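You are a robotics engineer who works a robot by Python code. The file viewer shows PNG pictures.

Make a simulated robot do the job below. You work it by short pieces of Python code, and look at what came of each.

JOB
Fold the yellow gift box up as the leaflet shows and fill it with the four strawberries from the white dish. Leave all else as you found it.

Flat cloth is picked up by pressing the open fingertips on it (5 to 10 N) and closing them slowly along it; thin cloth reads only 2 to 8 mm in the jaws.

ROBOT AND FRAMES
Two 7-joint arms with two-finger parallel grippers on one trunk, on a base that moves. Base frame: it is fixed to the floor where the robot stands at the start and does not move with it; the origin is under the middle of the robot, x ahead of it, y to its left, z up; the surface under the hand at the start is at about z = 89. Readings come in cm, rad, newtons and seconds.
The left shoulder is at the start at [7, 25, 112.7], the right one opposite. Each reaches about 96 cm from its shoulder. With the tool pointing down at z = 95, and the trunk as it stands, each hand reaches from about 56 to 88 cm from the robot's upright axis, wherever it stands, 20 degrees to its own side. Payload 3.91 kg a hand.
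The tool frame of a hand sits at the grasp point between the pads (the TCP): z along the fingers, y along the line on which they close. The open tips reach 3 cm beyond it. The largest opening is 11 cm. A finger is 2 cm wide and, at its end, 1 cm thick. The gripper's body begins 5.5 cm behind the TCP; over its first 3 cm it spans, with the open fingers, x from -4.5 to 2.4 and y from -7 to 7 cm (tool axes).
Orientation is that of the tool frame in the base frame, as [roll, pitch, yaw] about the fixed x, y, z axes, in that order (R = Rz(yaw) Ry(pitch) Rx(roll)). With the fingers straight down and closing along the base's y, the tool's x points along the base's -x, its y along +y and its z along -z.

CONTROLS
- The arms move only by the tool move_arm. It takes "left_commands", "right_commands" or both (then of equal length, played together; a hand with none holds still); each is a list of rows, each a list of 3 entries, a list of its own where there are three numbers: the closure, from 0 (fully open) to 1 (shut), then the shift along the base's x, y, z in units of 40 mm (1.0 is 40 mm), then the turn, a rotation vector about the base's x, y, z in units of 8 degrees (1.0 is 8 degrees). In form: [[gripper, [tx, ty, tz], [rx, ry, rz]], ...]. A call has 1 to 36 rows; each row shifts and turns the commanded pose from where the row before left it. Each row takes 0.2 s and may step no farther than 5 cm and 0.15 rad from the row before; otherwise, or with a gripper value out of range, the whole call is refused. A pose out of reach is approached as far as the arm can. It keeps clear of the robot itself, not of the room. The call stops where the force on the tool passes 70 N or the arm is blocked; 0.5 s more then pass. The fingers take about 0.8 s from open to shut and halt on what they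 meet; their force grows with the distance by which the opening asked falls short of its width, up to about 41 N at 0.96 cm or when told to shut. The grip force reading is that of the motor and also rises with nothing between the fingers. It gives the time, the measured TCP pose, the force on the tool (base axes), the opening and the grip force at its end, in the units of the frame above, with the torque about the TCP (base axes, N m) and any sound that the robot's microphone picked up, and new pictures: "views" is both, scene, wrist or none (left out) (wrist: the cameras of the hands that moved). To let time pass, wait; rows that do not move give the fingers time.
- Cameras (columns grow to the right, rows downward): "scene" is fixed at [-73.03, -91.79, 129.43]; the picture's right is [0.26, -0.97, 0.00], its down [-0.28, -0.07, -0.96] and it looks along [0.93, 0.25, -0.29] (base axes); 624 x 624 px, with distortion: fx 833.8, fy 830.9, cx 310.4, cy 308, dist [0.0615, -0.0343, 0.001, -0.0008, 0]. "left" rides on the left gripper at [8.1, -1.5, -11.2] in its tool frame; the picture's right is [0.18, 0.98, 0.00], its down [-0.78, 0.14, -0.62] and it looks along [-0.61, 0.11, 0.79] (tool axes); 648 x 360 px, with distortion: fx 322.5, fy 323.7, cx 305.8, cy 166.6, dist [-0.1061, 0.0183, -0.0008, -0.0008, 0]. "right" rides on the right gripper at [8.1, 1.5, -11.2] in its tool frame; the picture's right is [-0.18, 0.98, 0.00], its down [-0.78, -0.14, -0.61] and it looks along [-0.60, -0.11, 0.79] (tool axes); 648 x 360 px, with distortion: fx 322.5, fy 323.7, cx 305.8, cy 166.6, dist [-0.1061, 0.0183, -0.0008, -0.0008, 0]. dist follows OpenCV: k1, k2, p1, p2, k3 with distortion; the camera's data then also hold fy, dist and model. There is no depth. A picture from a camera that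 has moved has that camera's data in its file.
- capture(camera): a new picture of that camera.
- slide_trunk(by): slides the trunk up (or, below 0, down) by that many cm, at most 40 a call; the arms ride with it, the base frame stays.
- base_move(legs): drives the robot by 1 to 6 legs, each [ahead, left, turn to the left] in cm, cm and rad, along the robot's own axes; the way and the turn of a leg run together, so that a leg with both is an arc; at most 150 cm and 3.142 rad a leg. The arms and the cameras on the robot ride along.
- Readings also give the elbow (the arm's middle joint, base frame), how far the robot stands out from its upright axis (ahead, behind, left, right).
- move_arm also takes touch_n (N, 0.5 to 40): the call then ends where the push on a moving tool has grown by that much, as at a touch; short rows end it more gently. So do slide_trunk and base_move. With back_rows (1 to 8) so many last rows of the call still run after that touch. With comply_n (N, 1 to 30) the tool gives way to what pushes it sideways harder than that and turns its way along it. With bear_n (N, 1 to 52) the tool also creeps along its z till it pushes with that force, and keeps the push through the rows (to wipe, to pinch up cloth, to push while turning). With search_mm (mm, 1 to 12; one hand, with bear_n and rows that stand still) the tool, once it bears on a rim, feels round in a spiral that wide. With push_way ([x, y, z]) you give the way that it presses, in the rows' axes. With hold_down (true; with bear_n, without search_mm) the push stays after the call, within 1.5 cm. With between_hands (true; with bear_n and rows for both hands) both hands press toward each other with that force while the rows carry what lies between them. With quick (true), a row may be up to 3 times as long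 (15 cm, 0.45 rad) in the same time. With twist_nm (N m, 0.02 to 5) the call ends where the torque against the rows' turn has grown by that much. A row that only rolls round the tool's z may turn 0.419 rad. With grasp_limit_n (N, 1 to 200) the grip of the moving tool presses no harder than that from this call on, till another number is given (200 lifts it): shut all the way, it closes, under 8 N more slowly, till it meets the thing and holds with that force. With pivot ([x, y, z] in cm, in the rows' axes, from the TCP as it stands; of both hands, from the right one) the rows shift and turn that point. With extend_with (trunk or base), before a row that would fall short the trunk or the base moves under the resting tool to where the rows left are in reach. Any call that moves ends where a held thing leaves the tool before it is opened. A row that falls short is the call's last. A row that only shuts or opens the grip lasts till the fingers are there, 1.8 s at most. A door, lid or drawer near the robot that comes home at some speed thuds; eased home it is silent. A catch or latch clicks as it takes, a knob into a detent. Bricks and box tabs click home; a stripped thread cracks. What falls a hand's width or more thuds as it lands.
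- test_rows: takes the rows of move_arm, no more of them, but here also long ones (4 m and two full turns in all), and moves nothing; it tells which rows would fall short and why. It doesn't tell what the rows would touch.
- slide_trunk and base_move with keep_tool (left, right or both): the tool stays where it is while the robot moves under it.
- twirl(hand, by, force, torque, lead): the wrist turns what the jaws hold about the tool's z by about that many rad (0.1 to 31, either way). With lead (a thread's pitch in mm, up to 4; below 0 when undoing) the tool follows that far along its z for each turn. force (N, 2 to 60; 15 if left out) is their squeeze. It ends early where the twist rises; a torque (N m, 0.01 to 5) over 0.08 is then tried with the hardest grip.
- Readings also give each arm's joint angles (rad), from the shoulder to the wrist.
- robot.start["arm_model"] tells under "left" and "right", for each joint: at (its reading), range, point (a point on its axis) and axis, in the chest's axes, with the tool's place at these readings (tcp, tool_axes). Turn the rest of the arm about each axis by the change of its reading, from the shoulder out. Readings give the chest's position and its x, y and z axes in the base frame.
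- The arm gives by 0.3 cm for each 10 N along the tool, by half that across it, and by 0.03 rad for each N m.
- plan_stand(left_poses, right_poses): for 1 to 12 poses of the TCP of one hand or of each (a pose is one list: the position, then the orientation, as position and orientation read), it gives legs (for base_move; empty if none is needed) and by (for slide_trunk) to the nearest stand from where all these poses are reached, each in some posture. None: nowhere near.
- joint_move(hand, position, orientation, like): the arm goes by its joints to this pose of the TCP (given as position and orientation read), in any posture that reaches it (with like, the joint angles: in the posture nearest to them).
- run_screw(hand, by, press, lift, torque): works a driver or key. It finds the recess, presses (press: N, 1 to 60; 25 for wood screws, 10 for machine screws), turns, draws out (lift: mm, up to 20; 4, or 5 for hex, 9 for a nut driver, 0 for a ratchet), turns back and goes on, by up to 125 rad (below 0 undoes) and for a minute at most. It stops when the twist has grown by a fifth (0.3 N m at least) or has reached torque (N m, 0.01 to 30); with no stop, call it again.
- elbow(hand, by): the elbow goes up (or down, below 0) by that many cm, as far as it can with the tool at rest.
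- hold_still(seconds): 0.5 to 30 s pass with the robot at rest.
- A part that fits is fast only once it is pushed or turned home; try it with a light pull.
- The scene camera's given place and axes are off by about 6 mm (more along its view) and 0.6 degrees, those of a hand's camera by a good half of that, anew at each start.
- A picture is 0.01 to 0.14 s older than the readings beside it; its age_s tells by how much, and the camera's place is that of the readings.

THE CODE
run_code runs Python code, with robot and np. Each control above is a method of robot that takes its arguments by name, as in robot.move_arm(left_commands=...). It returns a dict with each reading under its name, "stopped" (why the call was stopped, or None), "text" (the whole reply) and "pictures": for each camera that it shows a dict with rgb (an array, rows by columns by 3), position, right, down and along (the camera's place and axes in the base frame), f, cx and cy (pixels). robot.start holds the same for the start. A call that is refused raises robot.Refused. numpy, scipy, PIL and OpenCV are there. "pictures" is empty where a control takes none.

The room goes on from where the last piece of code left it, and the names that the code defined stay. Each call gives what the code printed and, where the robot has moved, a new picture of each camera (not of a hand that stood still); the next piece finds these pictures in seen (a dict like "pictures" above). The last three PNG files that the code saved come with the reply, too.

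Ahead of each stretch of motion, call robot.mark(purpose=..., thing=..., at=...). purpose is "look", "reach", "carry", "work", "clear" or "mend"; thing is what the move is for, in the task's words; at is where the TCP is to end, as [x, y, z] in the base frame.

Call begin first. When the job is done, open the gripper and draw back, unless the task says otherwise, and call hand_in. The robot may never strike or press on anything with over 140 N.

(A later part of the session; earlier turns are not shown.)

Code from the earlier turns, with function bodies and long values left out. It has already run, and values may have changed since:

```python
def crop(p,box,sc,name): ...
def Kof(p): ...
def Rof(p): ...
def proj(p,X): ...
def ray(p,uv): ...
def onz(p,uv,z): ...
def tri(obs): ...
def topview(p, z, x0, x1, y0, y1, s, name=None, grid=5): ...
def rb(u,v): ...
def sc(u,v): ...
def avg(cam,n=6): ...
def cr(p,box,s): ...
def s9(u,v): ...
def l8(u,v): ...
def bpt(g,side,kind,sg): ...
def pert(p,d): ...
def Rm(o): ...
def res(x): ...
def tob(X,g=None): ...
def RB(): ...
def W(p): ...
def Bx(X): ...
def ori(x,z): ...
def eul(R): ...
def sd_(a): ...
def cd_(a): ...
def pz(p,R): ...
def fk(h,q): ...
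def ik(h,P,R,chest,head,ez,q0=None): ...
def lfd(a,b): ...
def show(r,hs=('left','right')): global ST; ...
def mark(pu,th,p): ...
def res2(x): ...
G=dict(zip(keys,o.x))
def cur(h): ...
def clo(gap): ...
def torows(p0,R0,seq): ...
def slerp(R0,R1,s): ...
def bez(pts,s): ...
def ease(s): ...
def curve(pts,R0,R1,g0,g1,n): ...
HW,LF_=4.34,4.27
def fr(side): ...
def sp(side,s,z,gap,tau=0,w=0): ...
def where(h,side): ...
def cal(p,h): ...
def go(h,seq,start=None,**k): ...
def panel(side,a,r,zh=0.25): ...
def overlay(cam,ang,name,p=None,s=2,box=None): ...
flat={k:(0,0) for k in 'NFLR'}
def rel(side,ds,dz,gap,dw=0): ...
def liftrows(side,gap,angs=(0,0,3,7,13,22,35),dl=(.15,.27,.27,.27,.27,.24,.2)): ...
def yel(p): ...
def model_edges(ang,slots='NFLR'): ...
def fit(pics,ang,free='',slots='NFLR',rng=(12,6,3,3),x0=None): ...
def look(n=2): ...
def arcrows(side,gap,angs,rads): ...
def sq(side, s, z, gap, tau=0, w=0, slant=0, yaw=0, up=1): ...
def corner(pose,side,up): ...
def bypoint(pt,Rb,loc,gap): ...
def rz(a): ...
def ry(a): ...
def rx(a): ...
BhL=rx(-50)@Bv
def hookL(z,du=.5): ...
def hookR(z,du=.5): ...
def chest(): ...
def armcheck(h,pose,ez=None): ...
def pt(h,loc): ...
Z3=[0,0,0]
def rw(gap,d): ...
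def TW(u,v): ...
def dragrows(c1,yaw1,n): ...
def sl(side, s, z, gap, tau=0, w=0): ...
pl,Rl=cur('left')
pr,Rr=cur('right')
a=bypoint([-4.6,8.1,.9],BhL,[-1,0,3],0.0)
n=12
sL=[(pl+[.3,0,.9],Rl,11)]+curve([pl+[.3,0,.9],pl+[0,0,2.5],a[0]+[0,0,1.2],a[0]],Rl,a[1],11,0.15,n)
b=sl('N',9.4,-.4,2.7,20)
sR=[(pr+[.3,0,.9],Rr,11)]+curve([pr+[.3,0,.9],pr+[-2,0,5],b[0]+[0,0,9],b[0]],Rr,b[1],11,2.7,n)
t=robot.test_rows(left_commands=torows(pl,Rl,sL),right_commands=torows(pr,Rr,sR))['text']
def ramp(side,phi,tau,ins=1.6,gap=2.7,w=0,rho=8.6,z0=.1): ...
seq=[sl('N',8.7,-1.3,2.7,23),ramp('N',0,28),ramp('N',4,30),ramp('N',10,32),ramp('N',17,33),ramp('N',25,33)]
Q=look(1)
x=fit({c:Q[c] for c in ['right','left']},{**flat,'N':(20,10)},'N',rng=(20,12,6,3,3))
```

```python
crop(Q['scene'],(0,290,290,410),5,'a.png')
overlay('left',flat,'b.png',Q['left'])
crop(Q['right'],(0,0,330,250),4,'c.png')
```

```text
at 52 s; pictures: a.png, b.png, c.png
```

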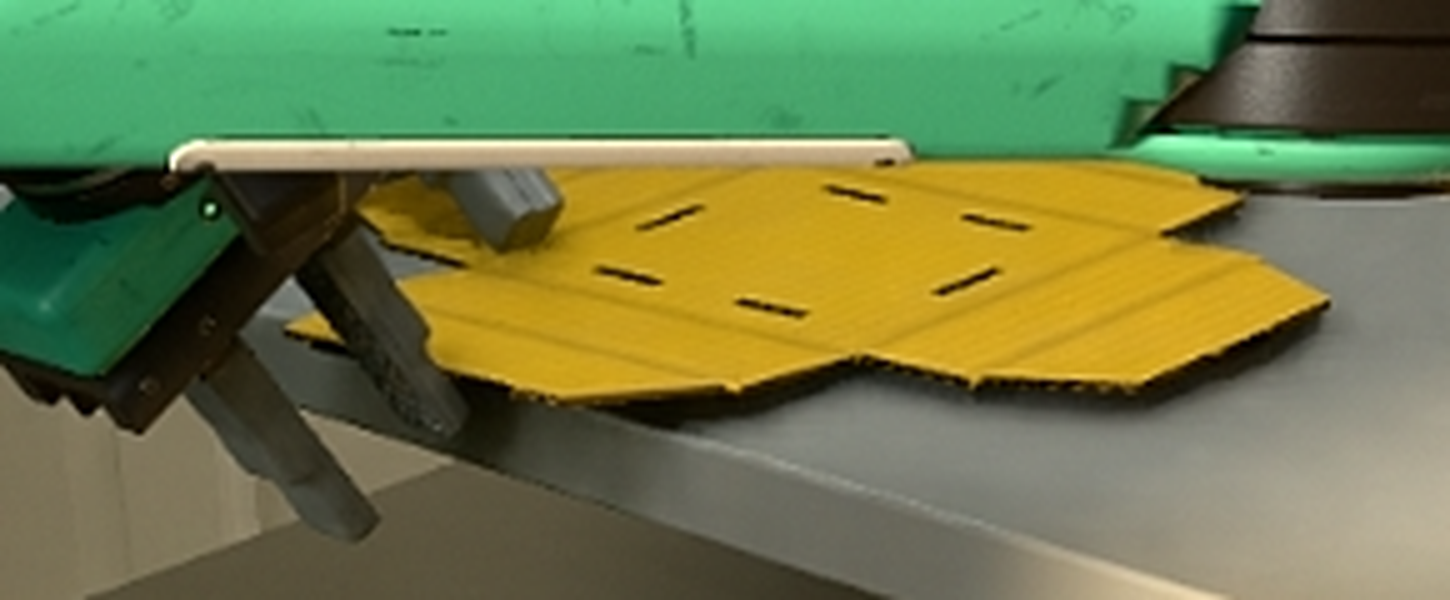

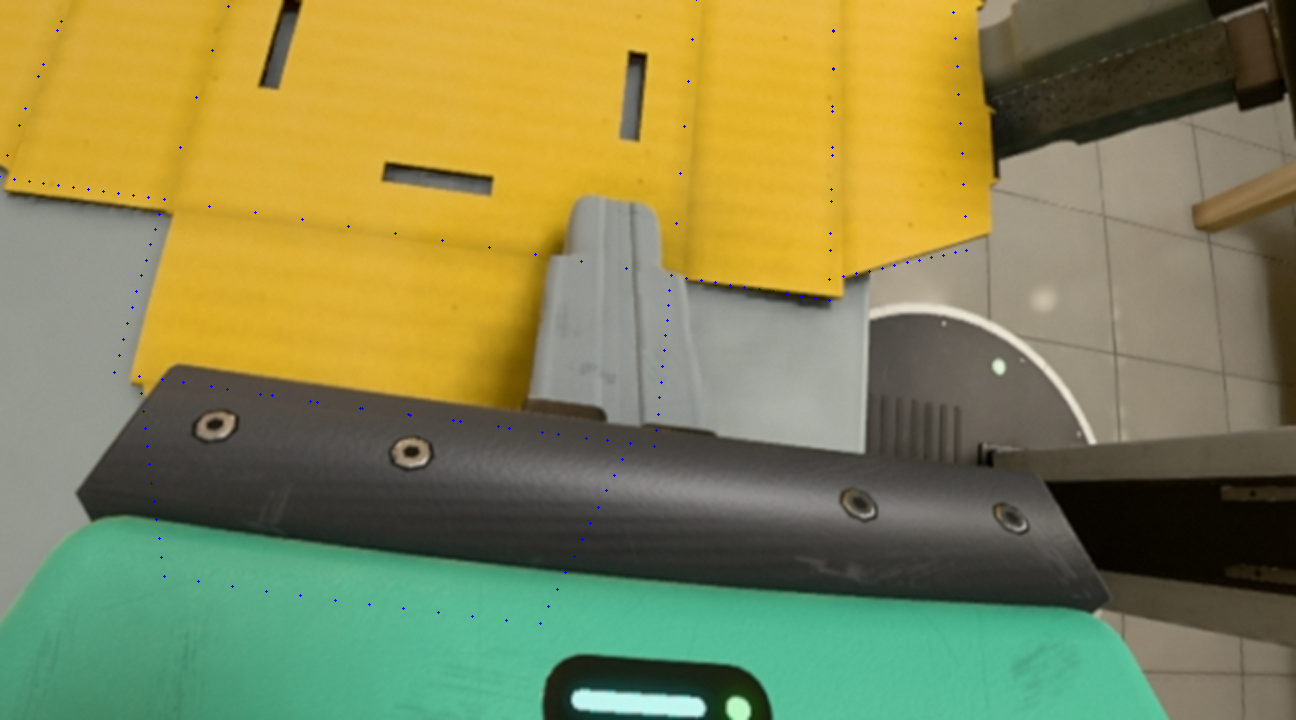

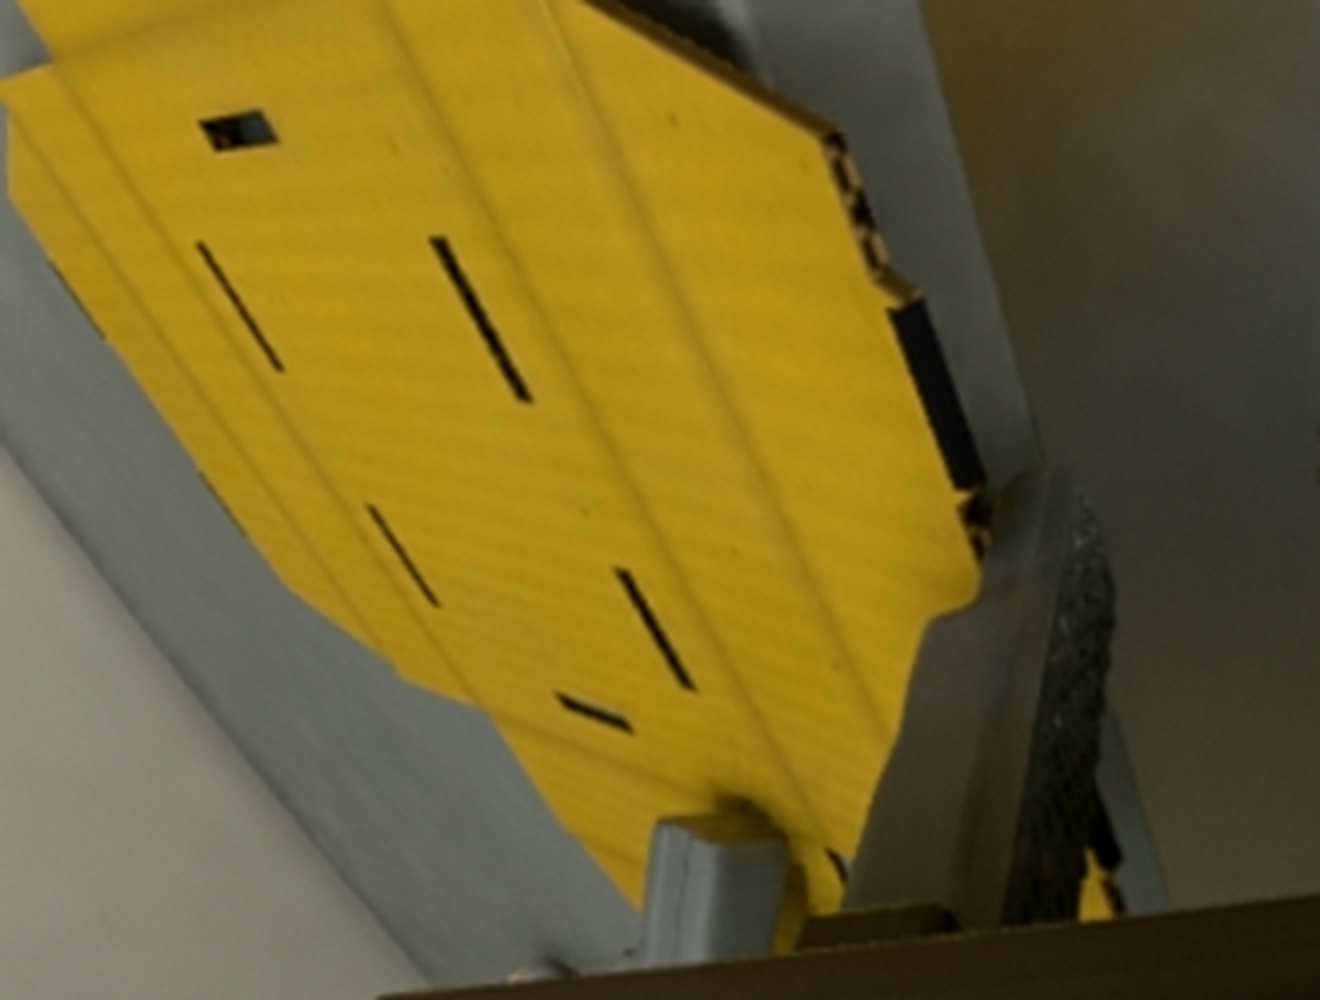

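```python
pl,Rl=cur('left'); a=bypoint([0,6.4,.75],BhL,[-1,0,3],0.15)
mark('mend','floor of the gift box (hold it down)',a[0]-[0,0,.5])
r=go('left',[(pl+[0,0,.8],Rl,.15),((pl+a[0])/2+[0,0,1.1],a[1],.15),(a[0]+[0,0,.6],a[1],.15),a])
r=robot.move_arm(left_commands=[rw(.15,[0,0,-.3])]+[rw(.15,Z3)]*3,bear_n=24,push_way=[0,0,-1],hold_down=True); show(r); print(pt('left',[-1,0,3])); where('right','N')
Q=look(1); x=fit({c:Q[c] for c in ['right','left']},{**flat,'N':(5,0)},'N',rng=(15,8,5,3,3))
overlay('right',{**flat,'N':x[3:]},'a.png',Q['right']); crop(Q['scene'],(0,290,290,410),5,'b.png')
```

```text
t 53.2 stopped None
  left B [0.01 8.46 3.12] F [ 0.04  0.76 11.5 ] T [-0.19  0.02 -0.03] gap 0.02 grip 32.1 elb [-14.9   56.03  23.03]
  right B [-17.58   0.01   1.19] F [1.17 0.01 0.1 ] T [-0.02 -0.02 -0.03] gap 2.82 grip 0.0 elb [-19.22 -36.06  19.46]
  >> left joints allow a turn about the tool's z of: [2.443, -5.061]
t 54.1 stopped None
  left B [-0.11  8.28  3.  ] F [ 0.49  0.4  23.8 ] T [-0.42  0.01  0.  ] gap 0.02 grip 31.2 elb [-15.23  55.92  22.58]
  right B [-17.61   0.01   1.17] F [ 0.13  0.8  -0.9 ] T [ 0.    0.   -0.01] gap 2.82 grip 0.1 elb [-19.19 -35.95  19.59]
  >> left joints allow a turn about the tool's z of: [2.443, -5.061]
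[-0.11  6.62  0.3 ]
  outer pad edge s,z,w [10.88 -2.13  0.  ] inner [ 8.47 -0.68] tau 30.97
fit [ 37.51 -38.79 -20.72  -1.     3.29] n {'right': 101, 'left': 69} med 0.86
at 54 s; pictures: scene, left, a.png, b.png
```

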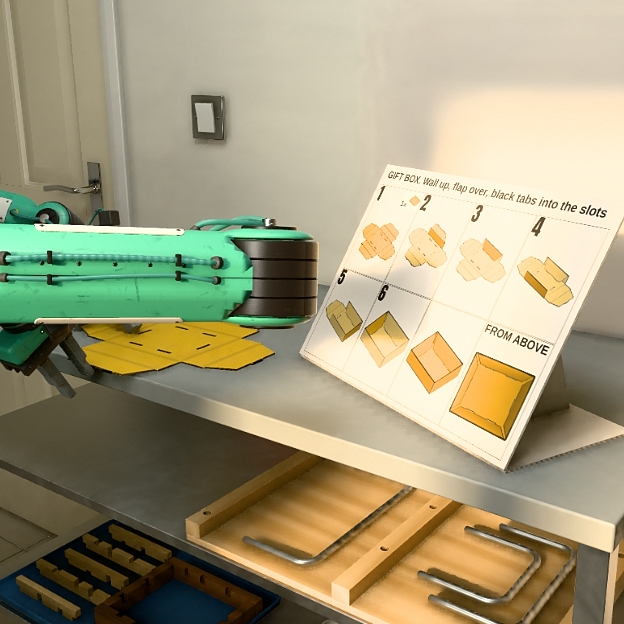

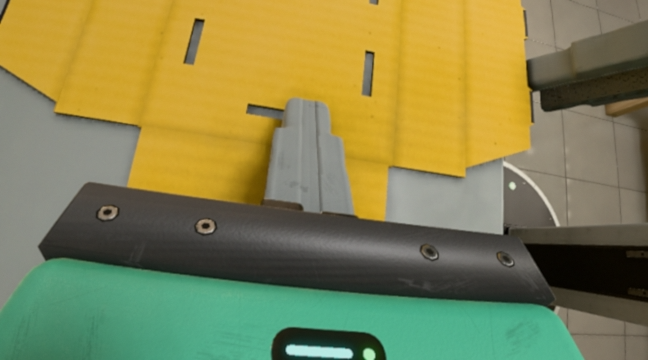

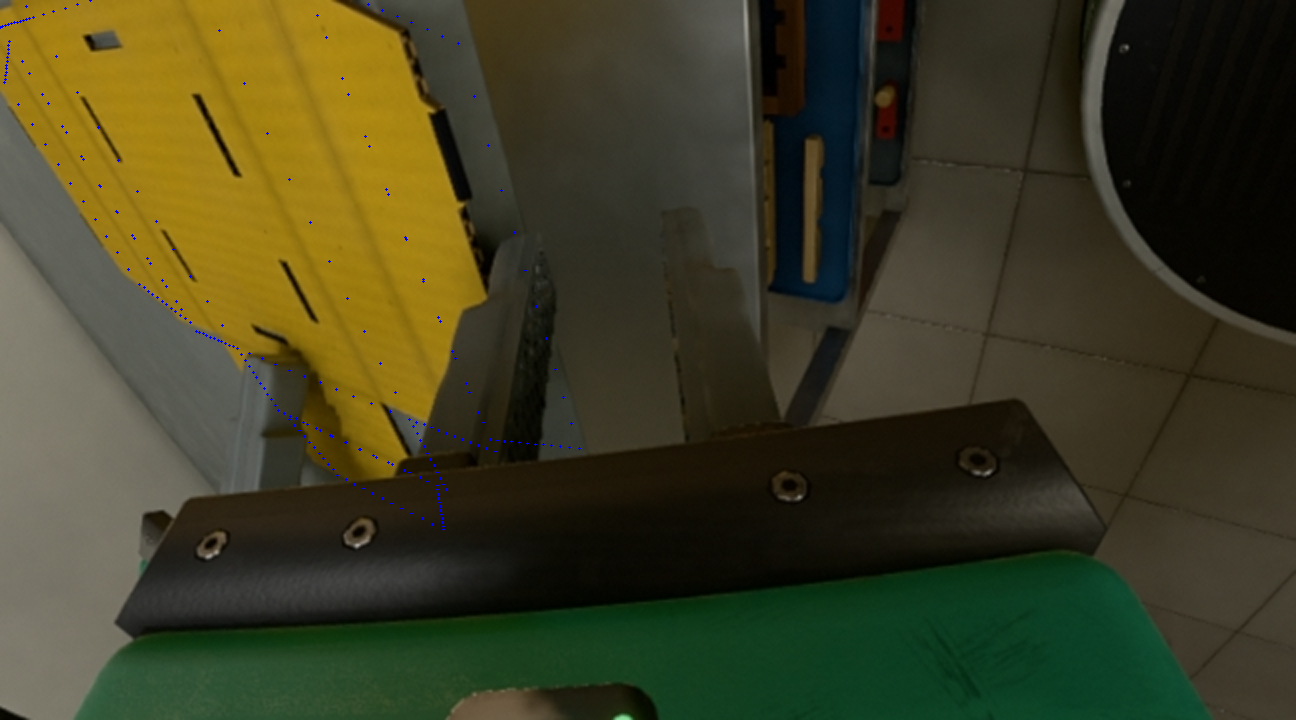

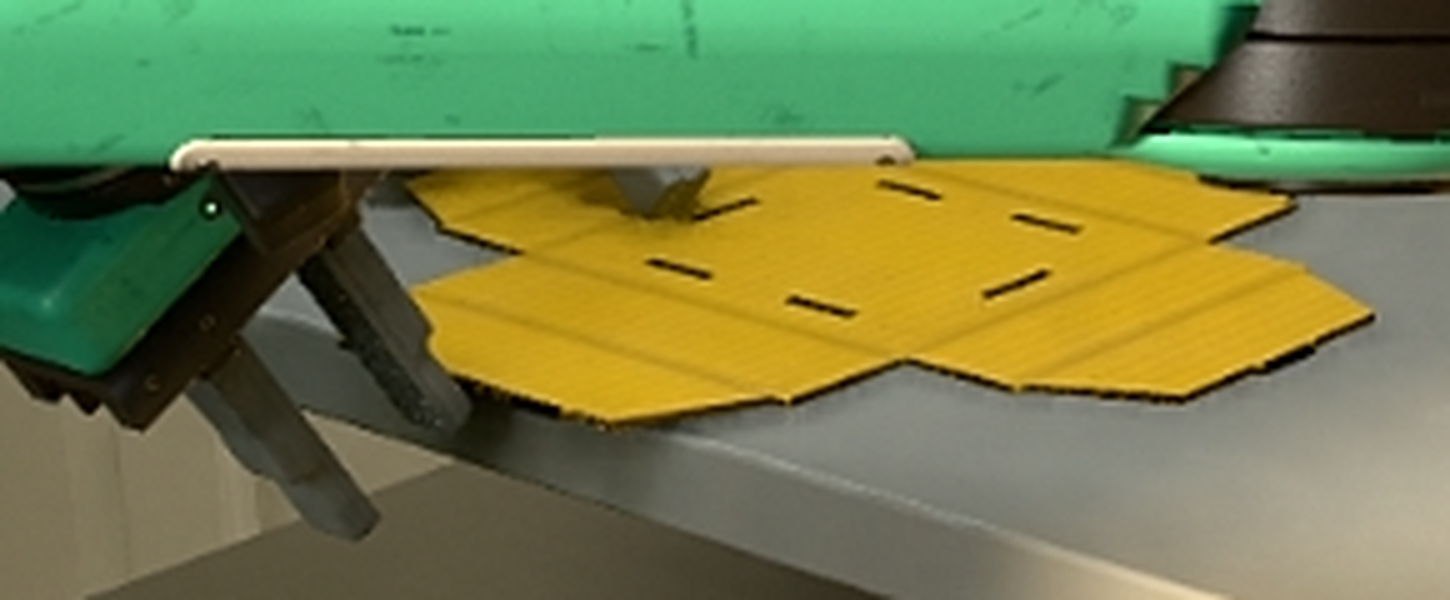

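```python
for c in ['right','left']: fit({c:Q[c]},flat,x0=x[:3])
G['x'],G['y'],G['yaw']=x[:3]; print(pt('left',[-1,0,3])); where('right','N')
seq=[sl('N',8.7,-1.1,2.7,27),ramp('N',0,26,1.7,rho=8.62),ramp('N',4,26,1.7,rho=8.58),ramp('N',10,26,1.7,rho=8.55),ramp('N',17,26,1.7,rho=8.5),ramp('N',24,26,1.7,rho=8.4)]
mark('work','near long wall of the gift box (wall up)',seq[-1][0])
r=go('right',seq); where('right','N'); last=seq[-1]
Q=look(1); x=fit({c:Q[c] for c in ['right','left']},{**flat,'N':(15,20)},'N',rng=(20,12,6,3,3))
overlay('right',{**flat,'N':x[3:]},'a.png',Q['right']); crop(Q['scene'],(0,290,290,410),5,'b.png'); overlay('left',{**flat,'N':x[3:]},'c.png',Q['left'])
```

```text
fit [ 37.54 -38.84 -20.67] n {'right': 104} med 0.96
fit [ 37.53 -38.77 -20.75] n {'left': 68} med 1.04
[-1.56  7.06  0.3 ]
  outer pad edge s,z,w [12.3  -2.13  0.36] inner [ 9.88 -0.68] tau 30.97
t 55.7 stopped None
  left B [-1.55  8.69  3.  ] F [ 0.35  0.77 22.5 ] T [-0.36 -0.05 -0.01] gap 0.02 grip 31.6 elb [-16.9   56.28  22.58]
  right B [-16.93  -0.05   3.55] F [-6.42 -2.53  0.  ] T [-0.01  0.05 -0.13] gap 2.73 grip 0.1 elb [-20.93 -37.03  21.53]
  >> right joints allow a turn about the tool's z of: [3.142, -3.665]
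  outer pad edge s,z,w [10.46  0.25 -0.05] inner [8.   1.44] tau 25.82
fit [ 37.56 -38.78 -20.64  13.4   17.51] n {'right': 99, 'left': 70} med 0.8
at 56 s; pictures: scene, right, a.png, b.png, c.png
```

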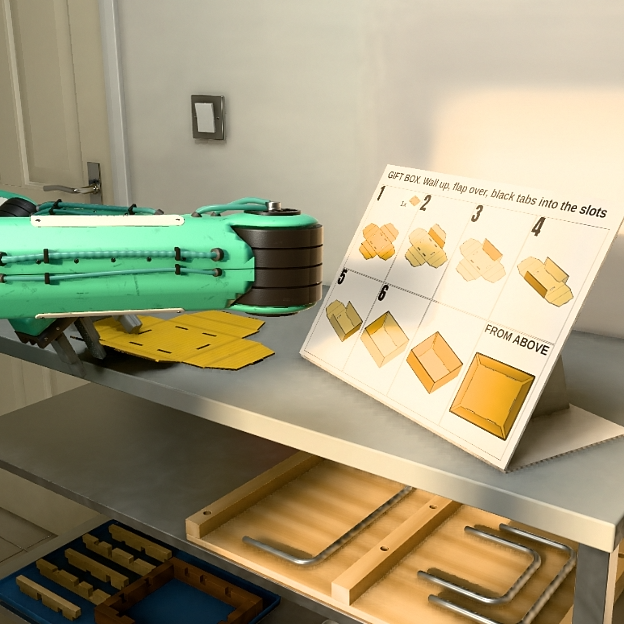

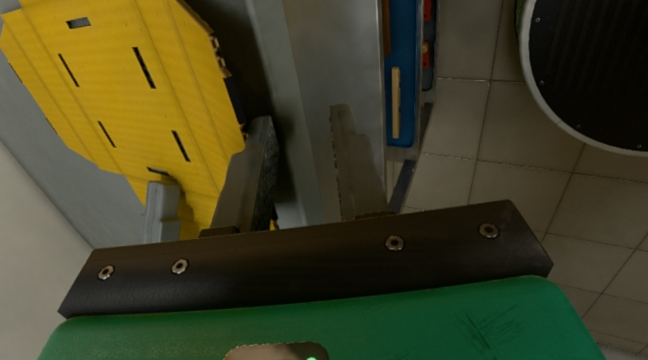

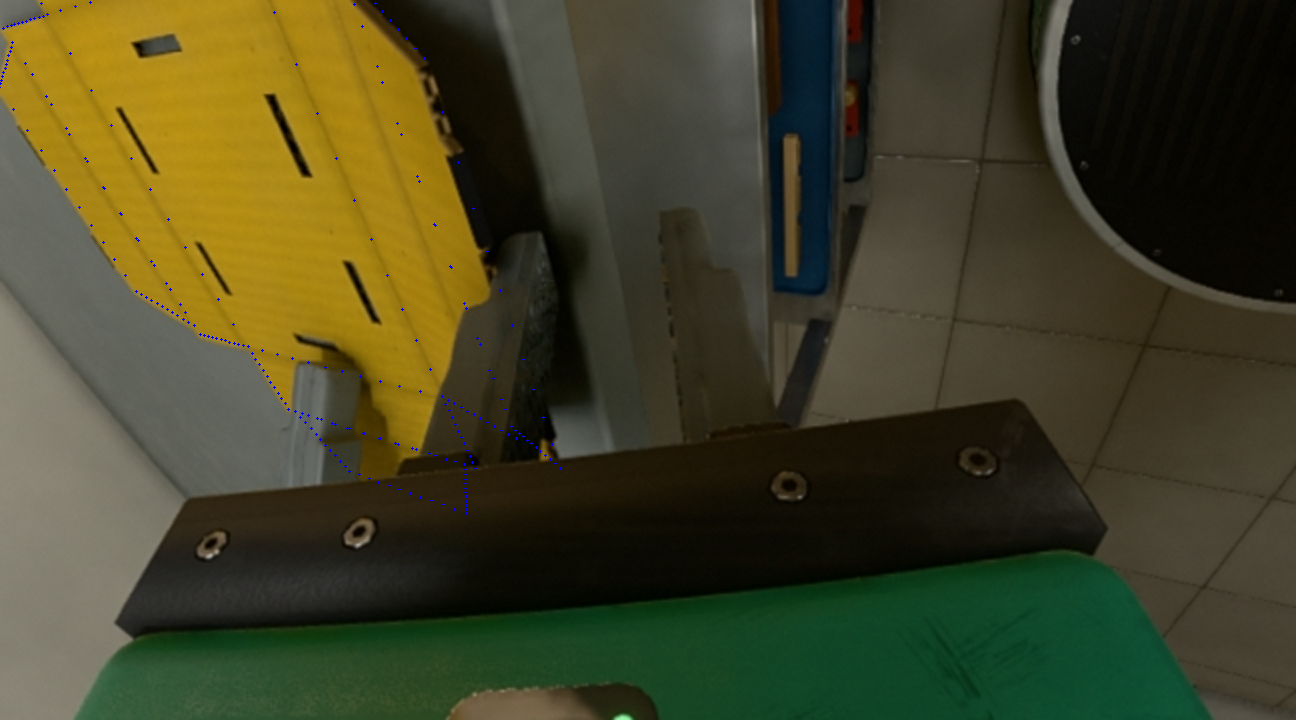

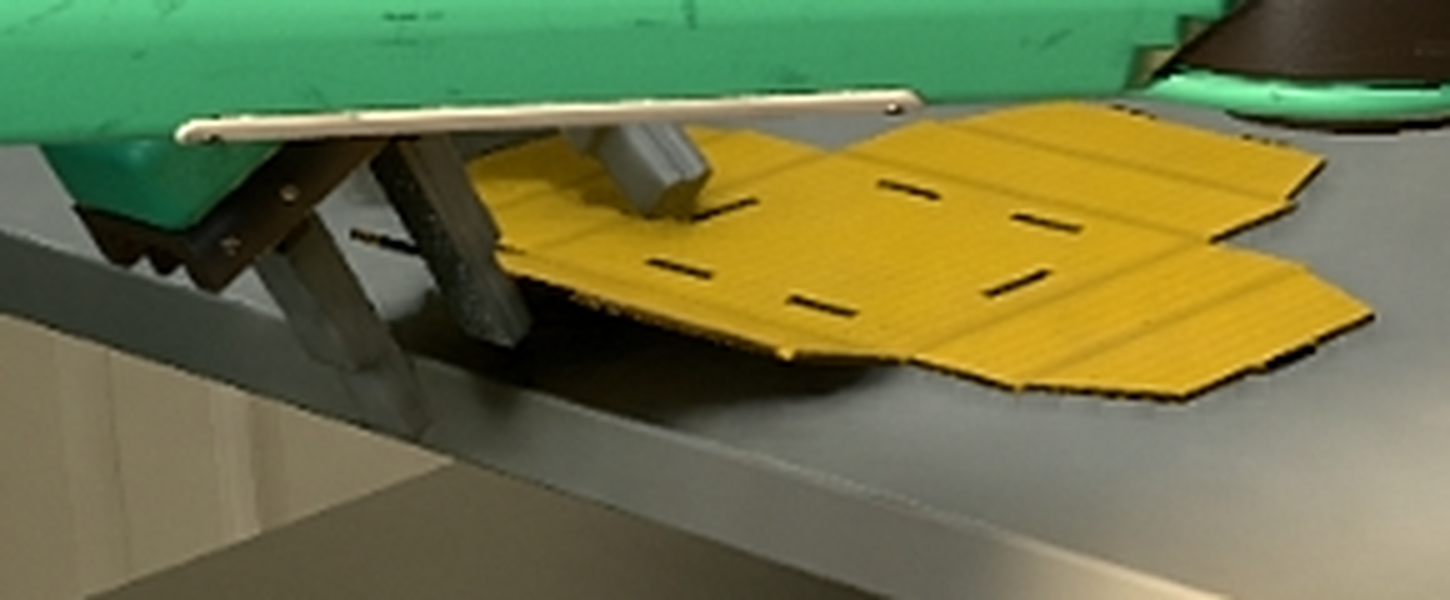

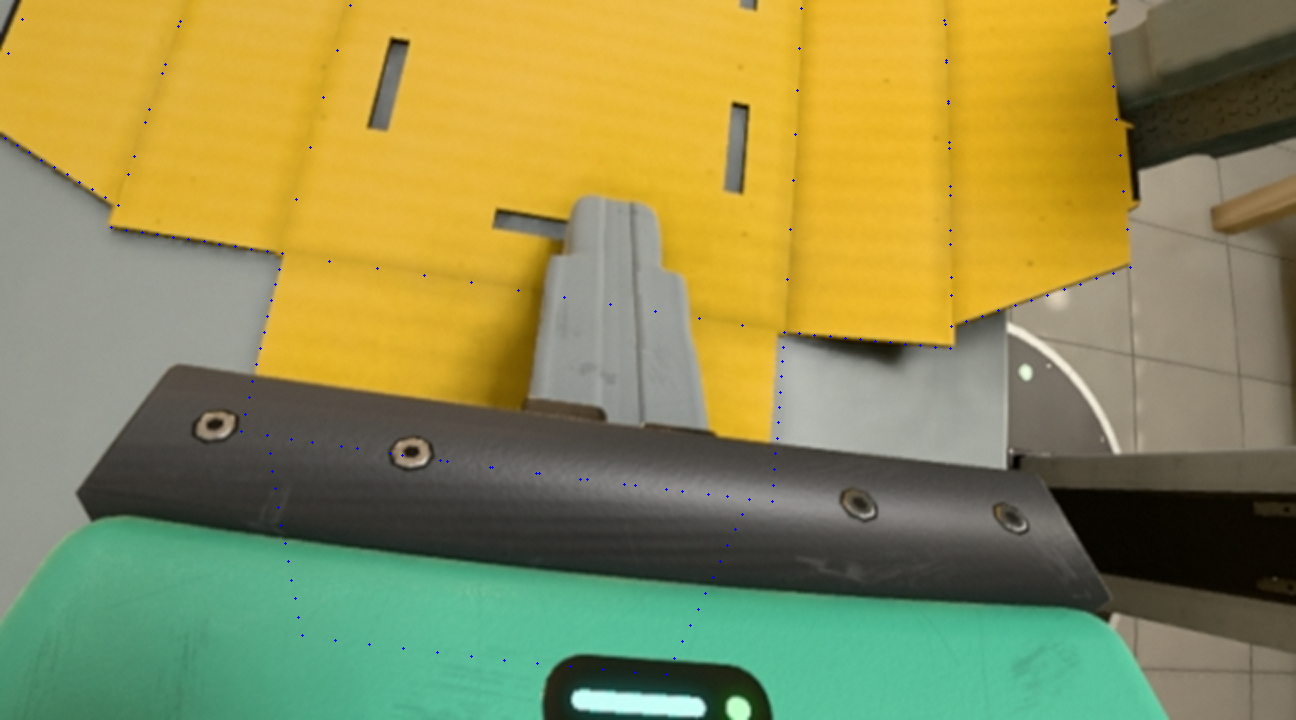

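```python
TH=.2
def flap_pt(a,r,c,off=TH):
    b=a+r; return np.array([HW*cd_(a)+c*cd_(b)+off*sd_(b), .28+HW*sd_(a)+c*sd_(b)-off*cd_(b)])
def on_edge(side,a,r,tau,ins,gap=2.7,w=0):
    s,z=flap_pt(a,r,LF_); return sl(side,s-ins*sd_(tau),z-ins*cd_(tau),gap,tau,w)
def on_face(side,a,r,tau,c,gap=2.7,w=0):
    s,z=flap_pt(a,r,c); return sl(side,s,z,gap,tau,w)
print(flap_pt(13.4,17.5,LF_), on_edge('N',13.4,17.5,26,1.6)[0], last[0])
seq=[on_edge('N',a,r_,t,1.6) for a,r_,t in [(14,28,23),(15,40,17),(17,52,10),(20,62,4)]]+[on_face('N',a,r_,0,2.67) for a,r_ in [(27,68),(40,70)]]
mark('work','near long wall of the gift box (wall up)',seq[-1][0])
r=go('right',seq,start=last); where('right','N'); last=seq[-1]
def status(side,guess,others=None,cams=('right','left'),sbox=(0,270,290,410)):
    global Q
    an={**flat,**(others or {}),side:guess}
    Q=look(1); x=fit({c:Q[c] for c in cams},an,side,slots=[k for k in an if an[k][0]<20],rng=(16,10,6,3,3)); an[side]=x[3:]
    overlay('right',an,'a.png',Q['right']); overlay('left',an,'c.png',Q['left']); return x
x=status('N',(40,70))
```

```text
[7.99 3.31] [-17.11   0.     3.54] [-16.75   0.     3.65]
t 57.4 stopped None
  left B [-1.55  8.76  3.  ] F [ 0.89 -0.95 24.9 ] T [-0.45 -0.01  0.01] gap 0.02 grip 31.5 elb [-16.87  56.29  22.76]
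  right B [-11.42   0.1    8.91] F [-2.15  2.29  1.5 ] T [ 0.02 -0.06  0.06] gap 2.79 grip 0.0 elb [-20.41 -35.75  24.17]
  >> right joints allow a turn about the tool's z of: [3.142, -2.793]
  outer pad edge s,z,w [6.42 5.91 0.11] inner [3.63 5.91] tau -0.09
fit [ 37.79 -38.78 -19.43  59.49  24.21] n {'right': 75, 'left': 51} med 0.8
at 57 s; pictures: scene, right, a.png, c.png
```

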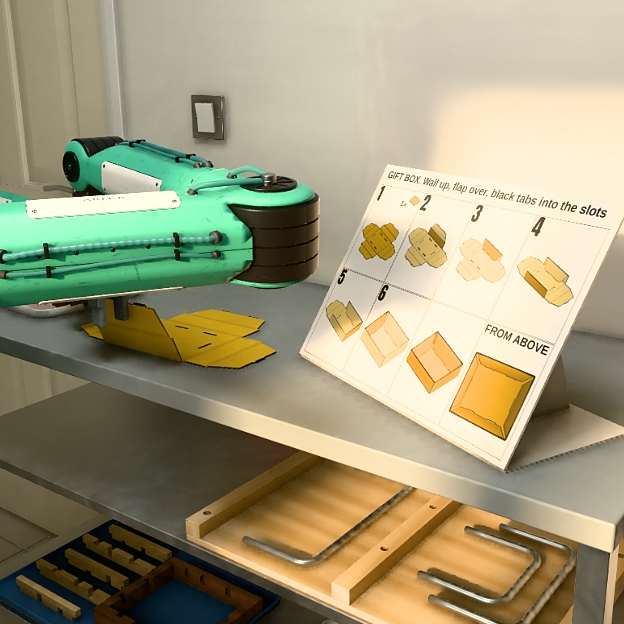

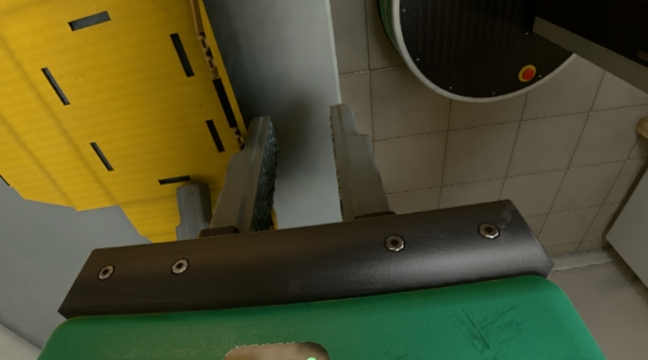

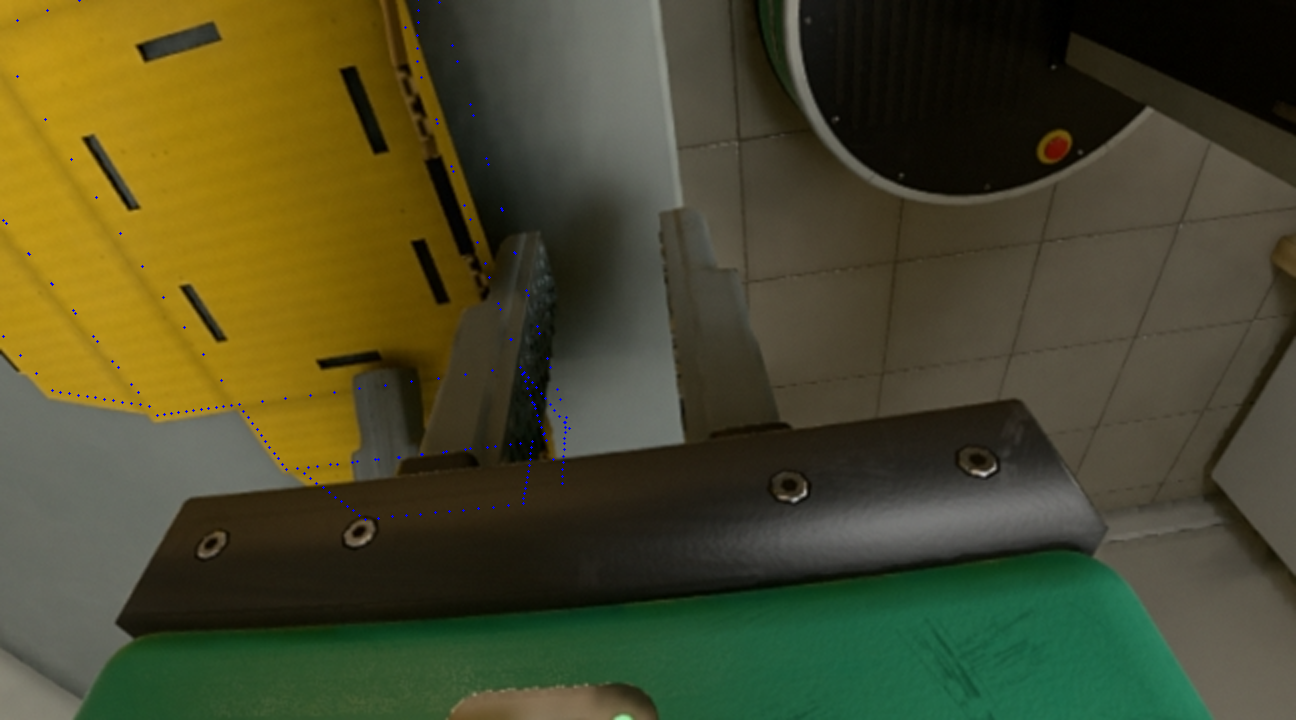

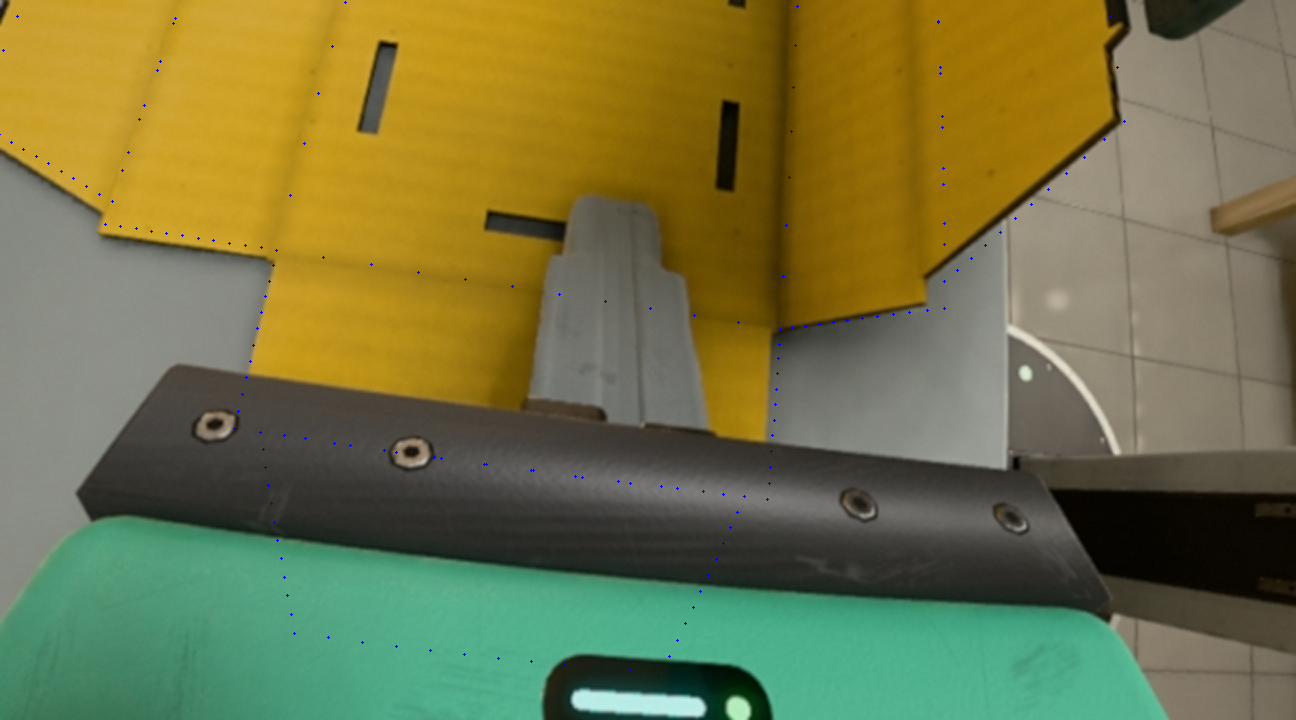

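```python
x=fit({'left':Q['left']},{'F':(0,0),'L':(0,0),'N':(63,18)},'N',x0=x[:3],rng=(8,5,3,3))
x=fit({c:Q[c] for c in ('left','right')},{'F':(0,0),'L':(0,0)},'',x0=x[:3],rng=(8,5,3,3))
G['x'],G['y'],G['yaw']=x[:3]; where('right','N'); print(pt('left',[-1,0,3]))
Q=look(4)
def gam(p,g=.6): return (255*(p['rgb']/255.)**g).astype(np.uint8)
crop(gam(Q['right']),(170,40,330,240),6,'a.png'); crop(gam(Q['scene']),(60,280,220,380),9,'b.png'); crop(gam(Q['left']),(480,0,648,110),7,'c.png')
```

```text
fit [ 37.75 -38.8  -19.29  58.64  25.93] n {'left': 65} med 0.47
fit [ 37.87 -38.8  -19.61] n {'left': 48, 'right': 98} med 0.83
  outer pad edge s,z,w [6.75 5.91 0.25] inner [3.96 5.91] tau -0.09
[-1.74  7.02  0.31]
at 57 s; pictures: a.png, b.png, c.png
```

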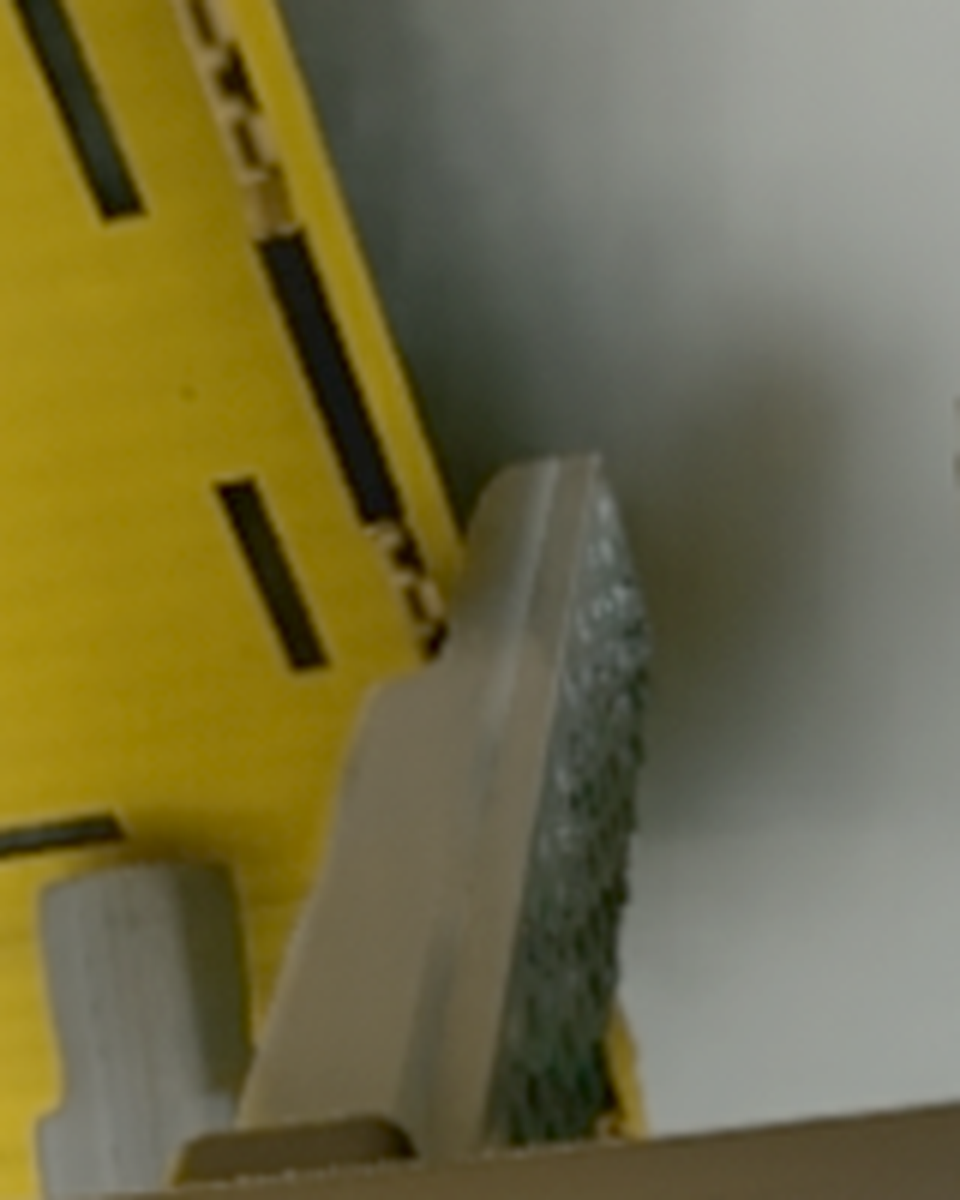

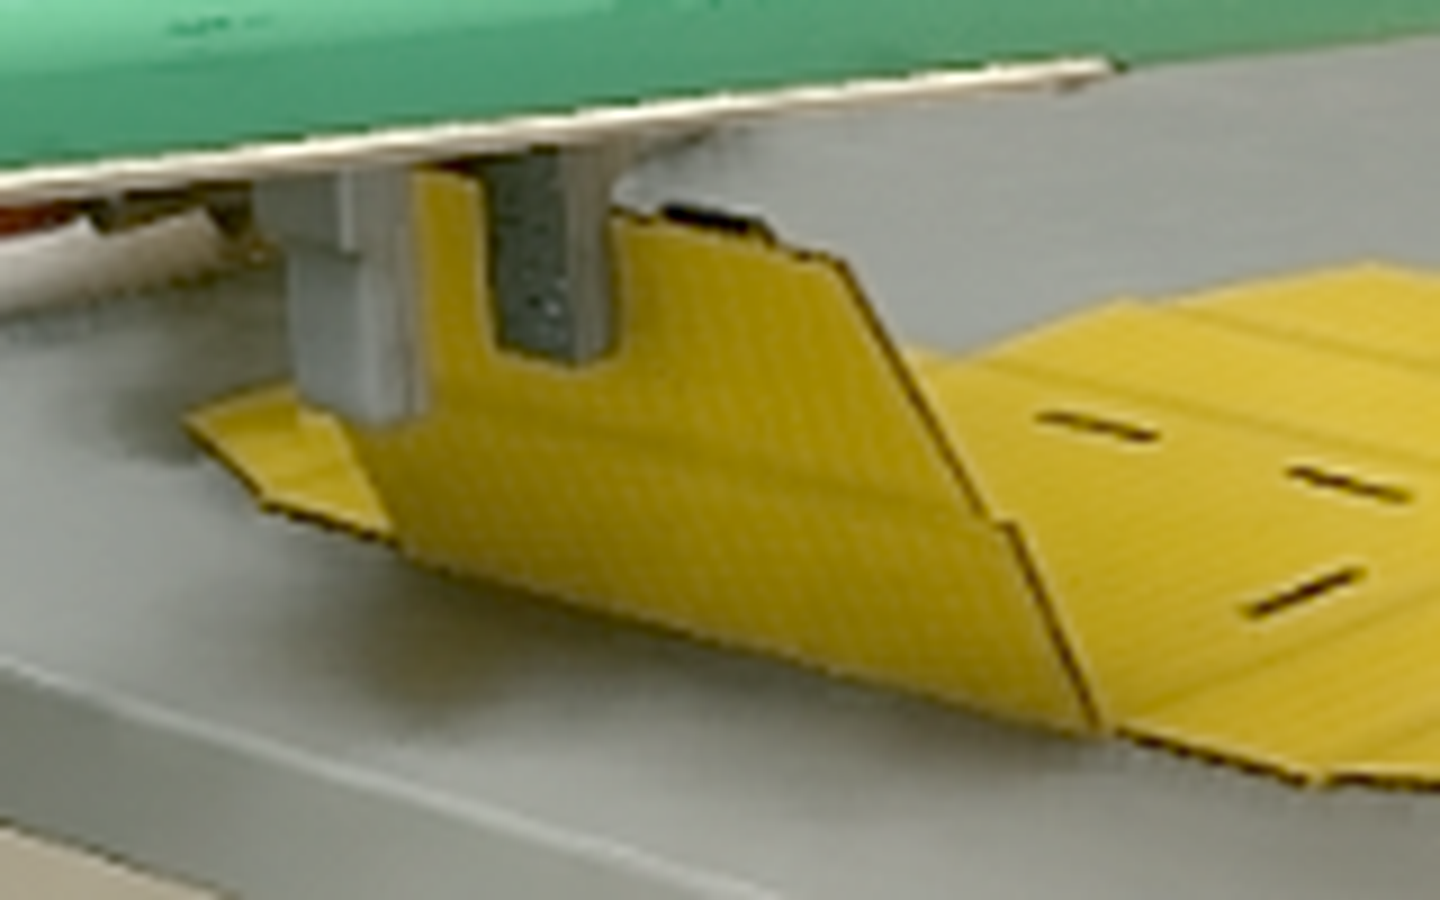

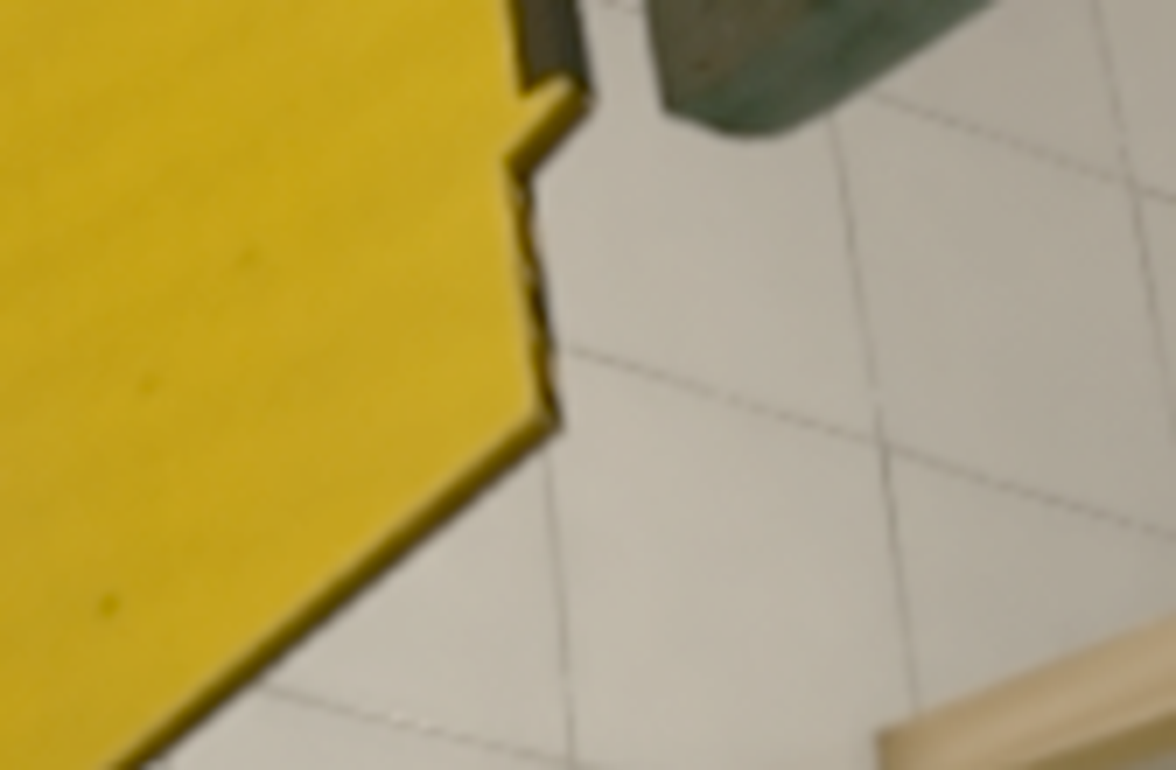

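```python
seq=[on_edge('N',a,r_,t,2.6) for a,r_,t in [(57,29,0),(53,36,-3),(49,47,-9),(45,60,-16),(43,70,-24),(41,79,-31)]]
mark('work','near flap of the gift box (flap over)',seq[-1][0])
r=go('right',seq); where('right','N'); last=seq[-1]
x=status('N',(41,79))
```

```text
t 59.3 stopped None
  left B [-1.71  8.63  3.  ] F [ 0.76 -0.05 24.2 ] T [-0.37 -0.03  0.02] gap 0.02 grip 31.9 elb [-16.05  56.61  22.65]
  right B [-9.44  0.02  8.35] F [-1.96 -0.17  6.2 ] T [ 0.06 -0.14  0.07] gap 2.78 grip 0.0 elb [-18.85 -31.9   24.7 ]
  >> right joints allow a turn about the tool's z of: [3.84, -2.618]
  outer pad edge s,z,w [5.76 6.46 0.01] inner [3.36 5.06] tau -30.34
fit [ 37.95 -38.69 -20.2   47.66  72.72] n {'right': 41, 'left': 49} med 0.61
at 59 s; pictures: scene, right, a.png, c.png
```

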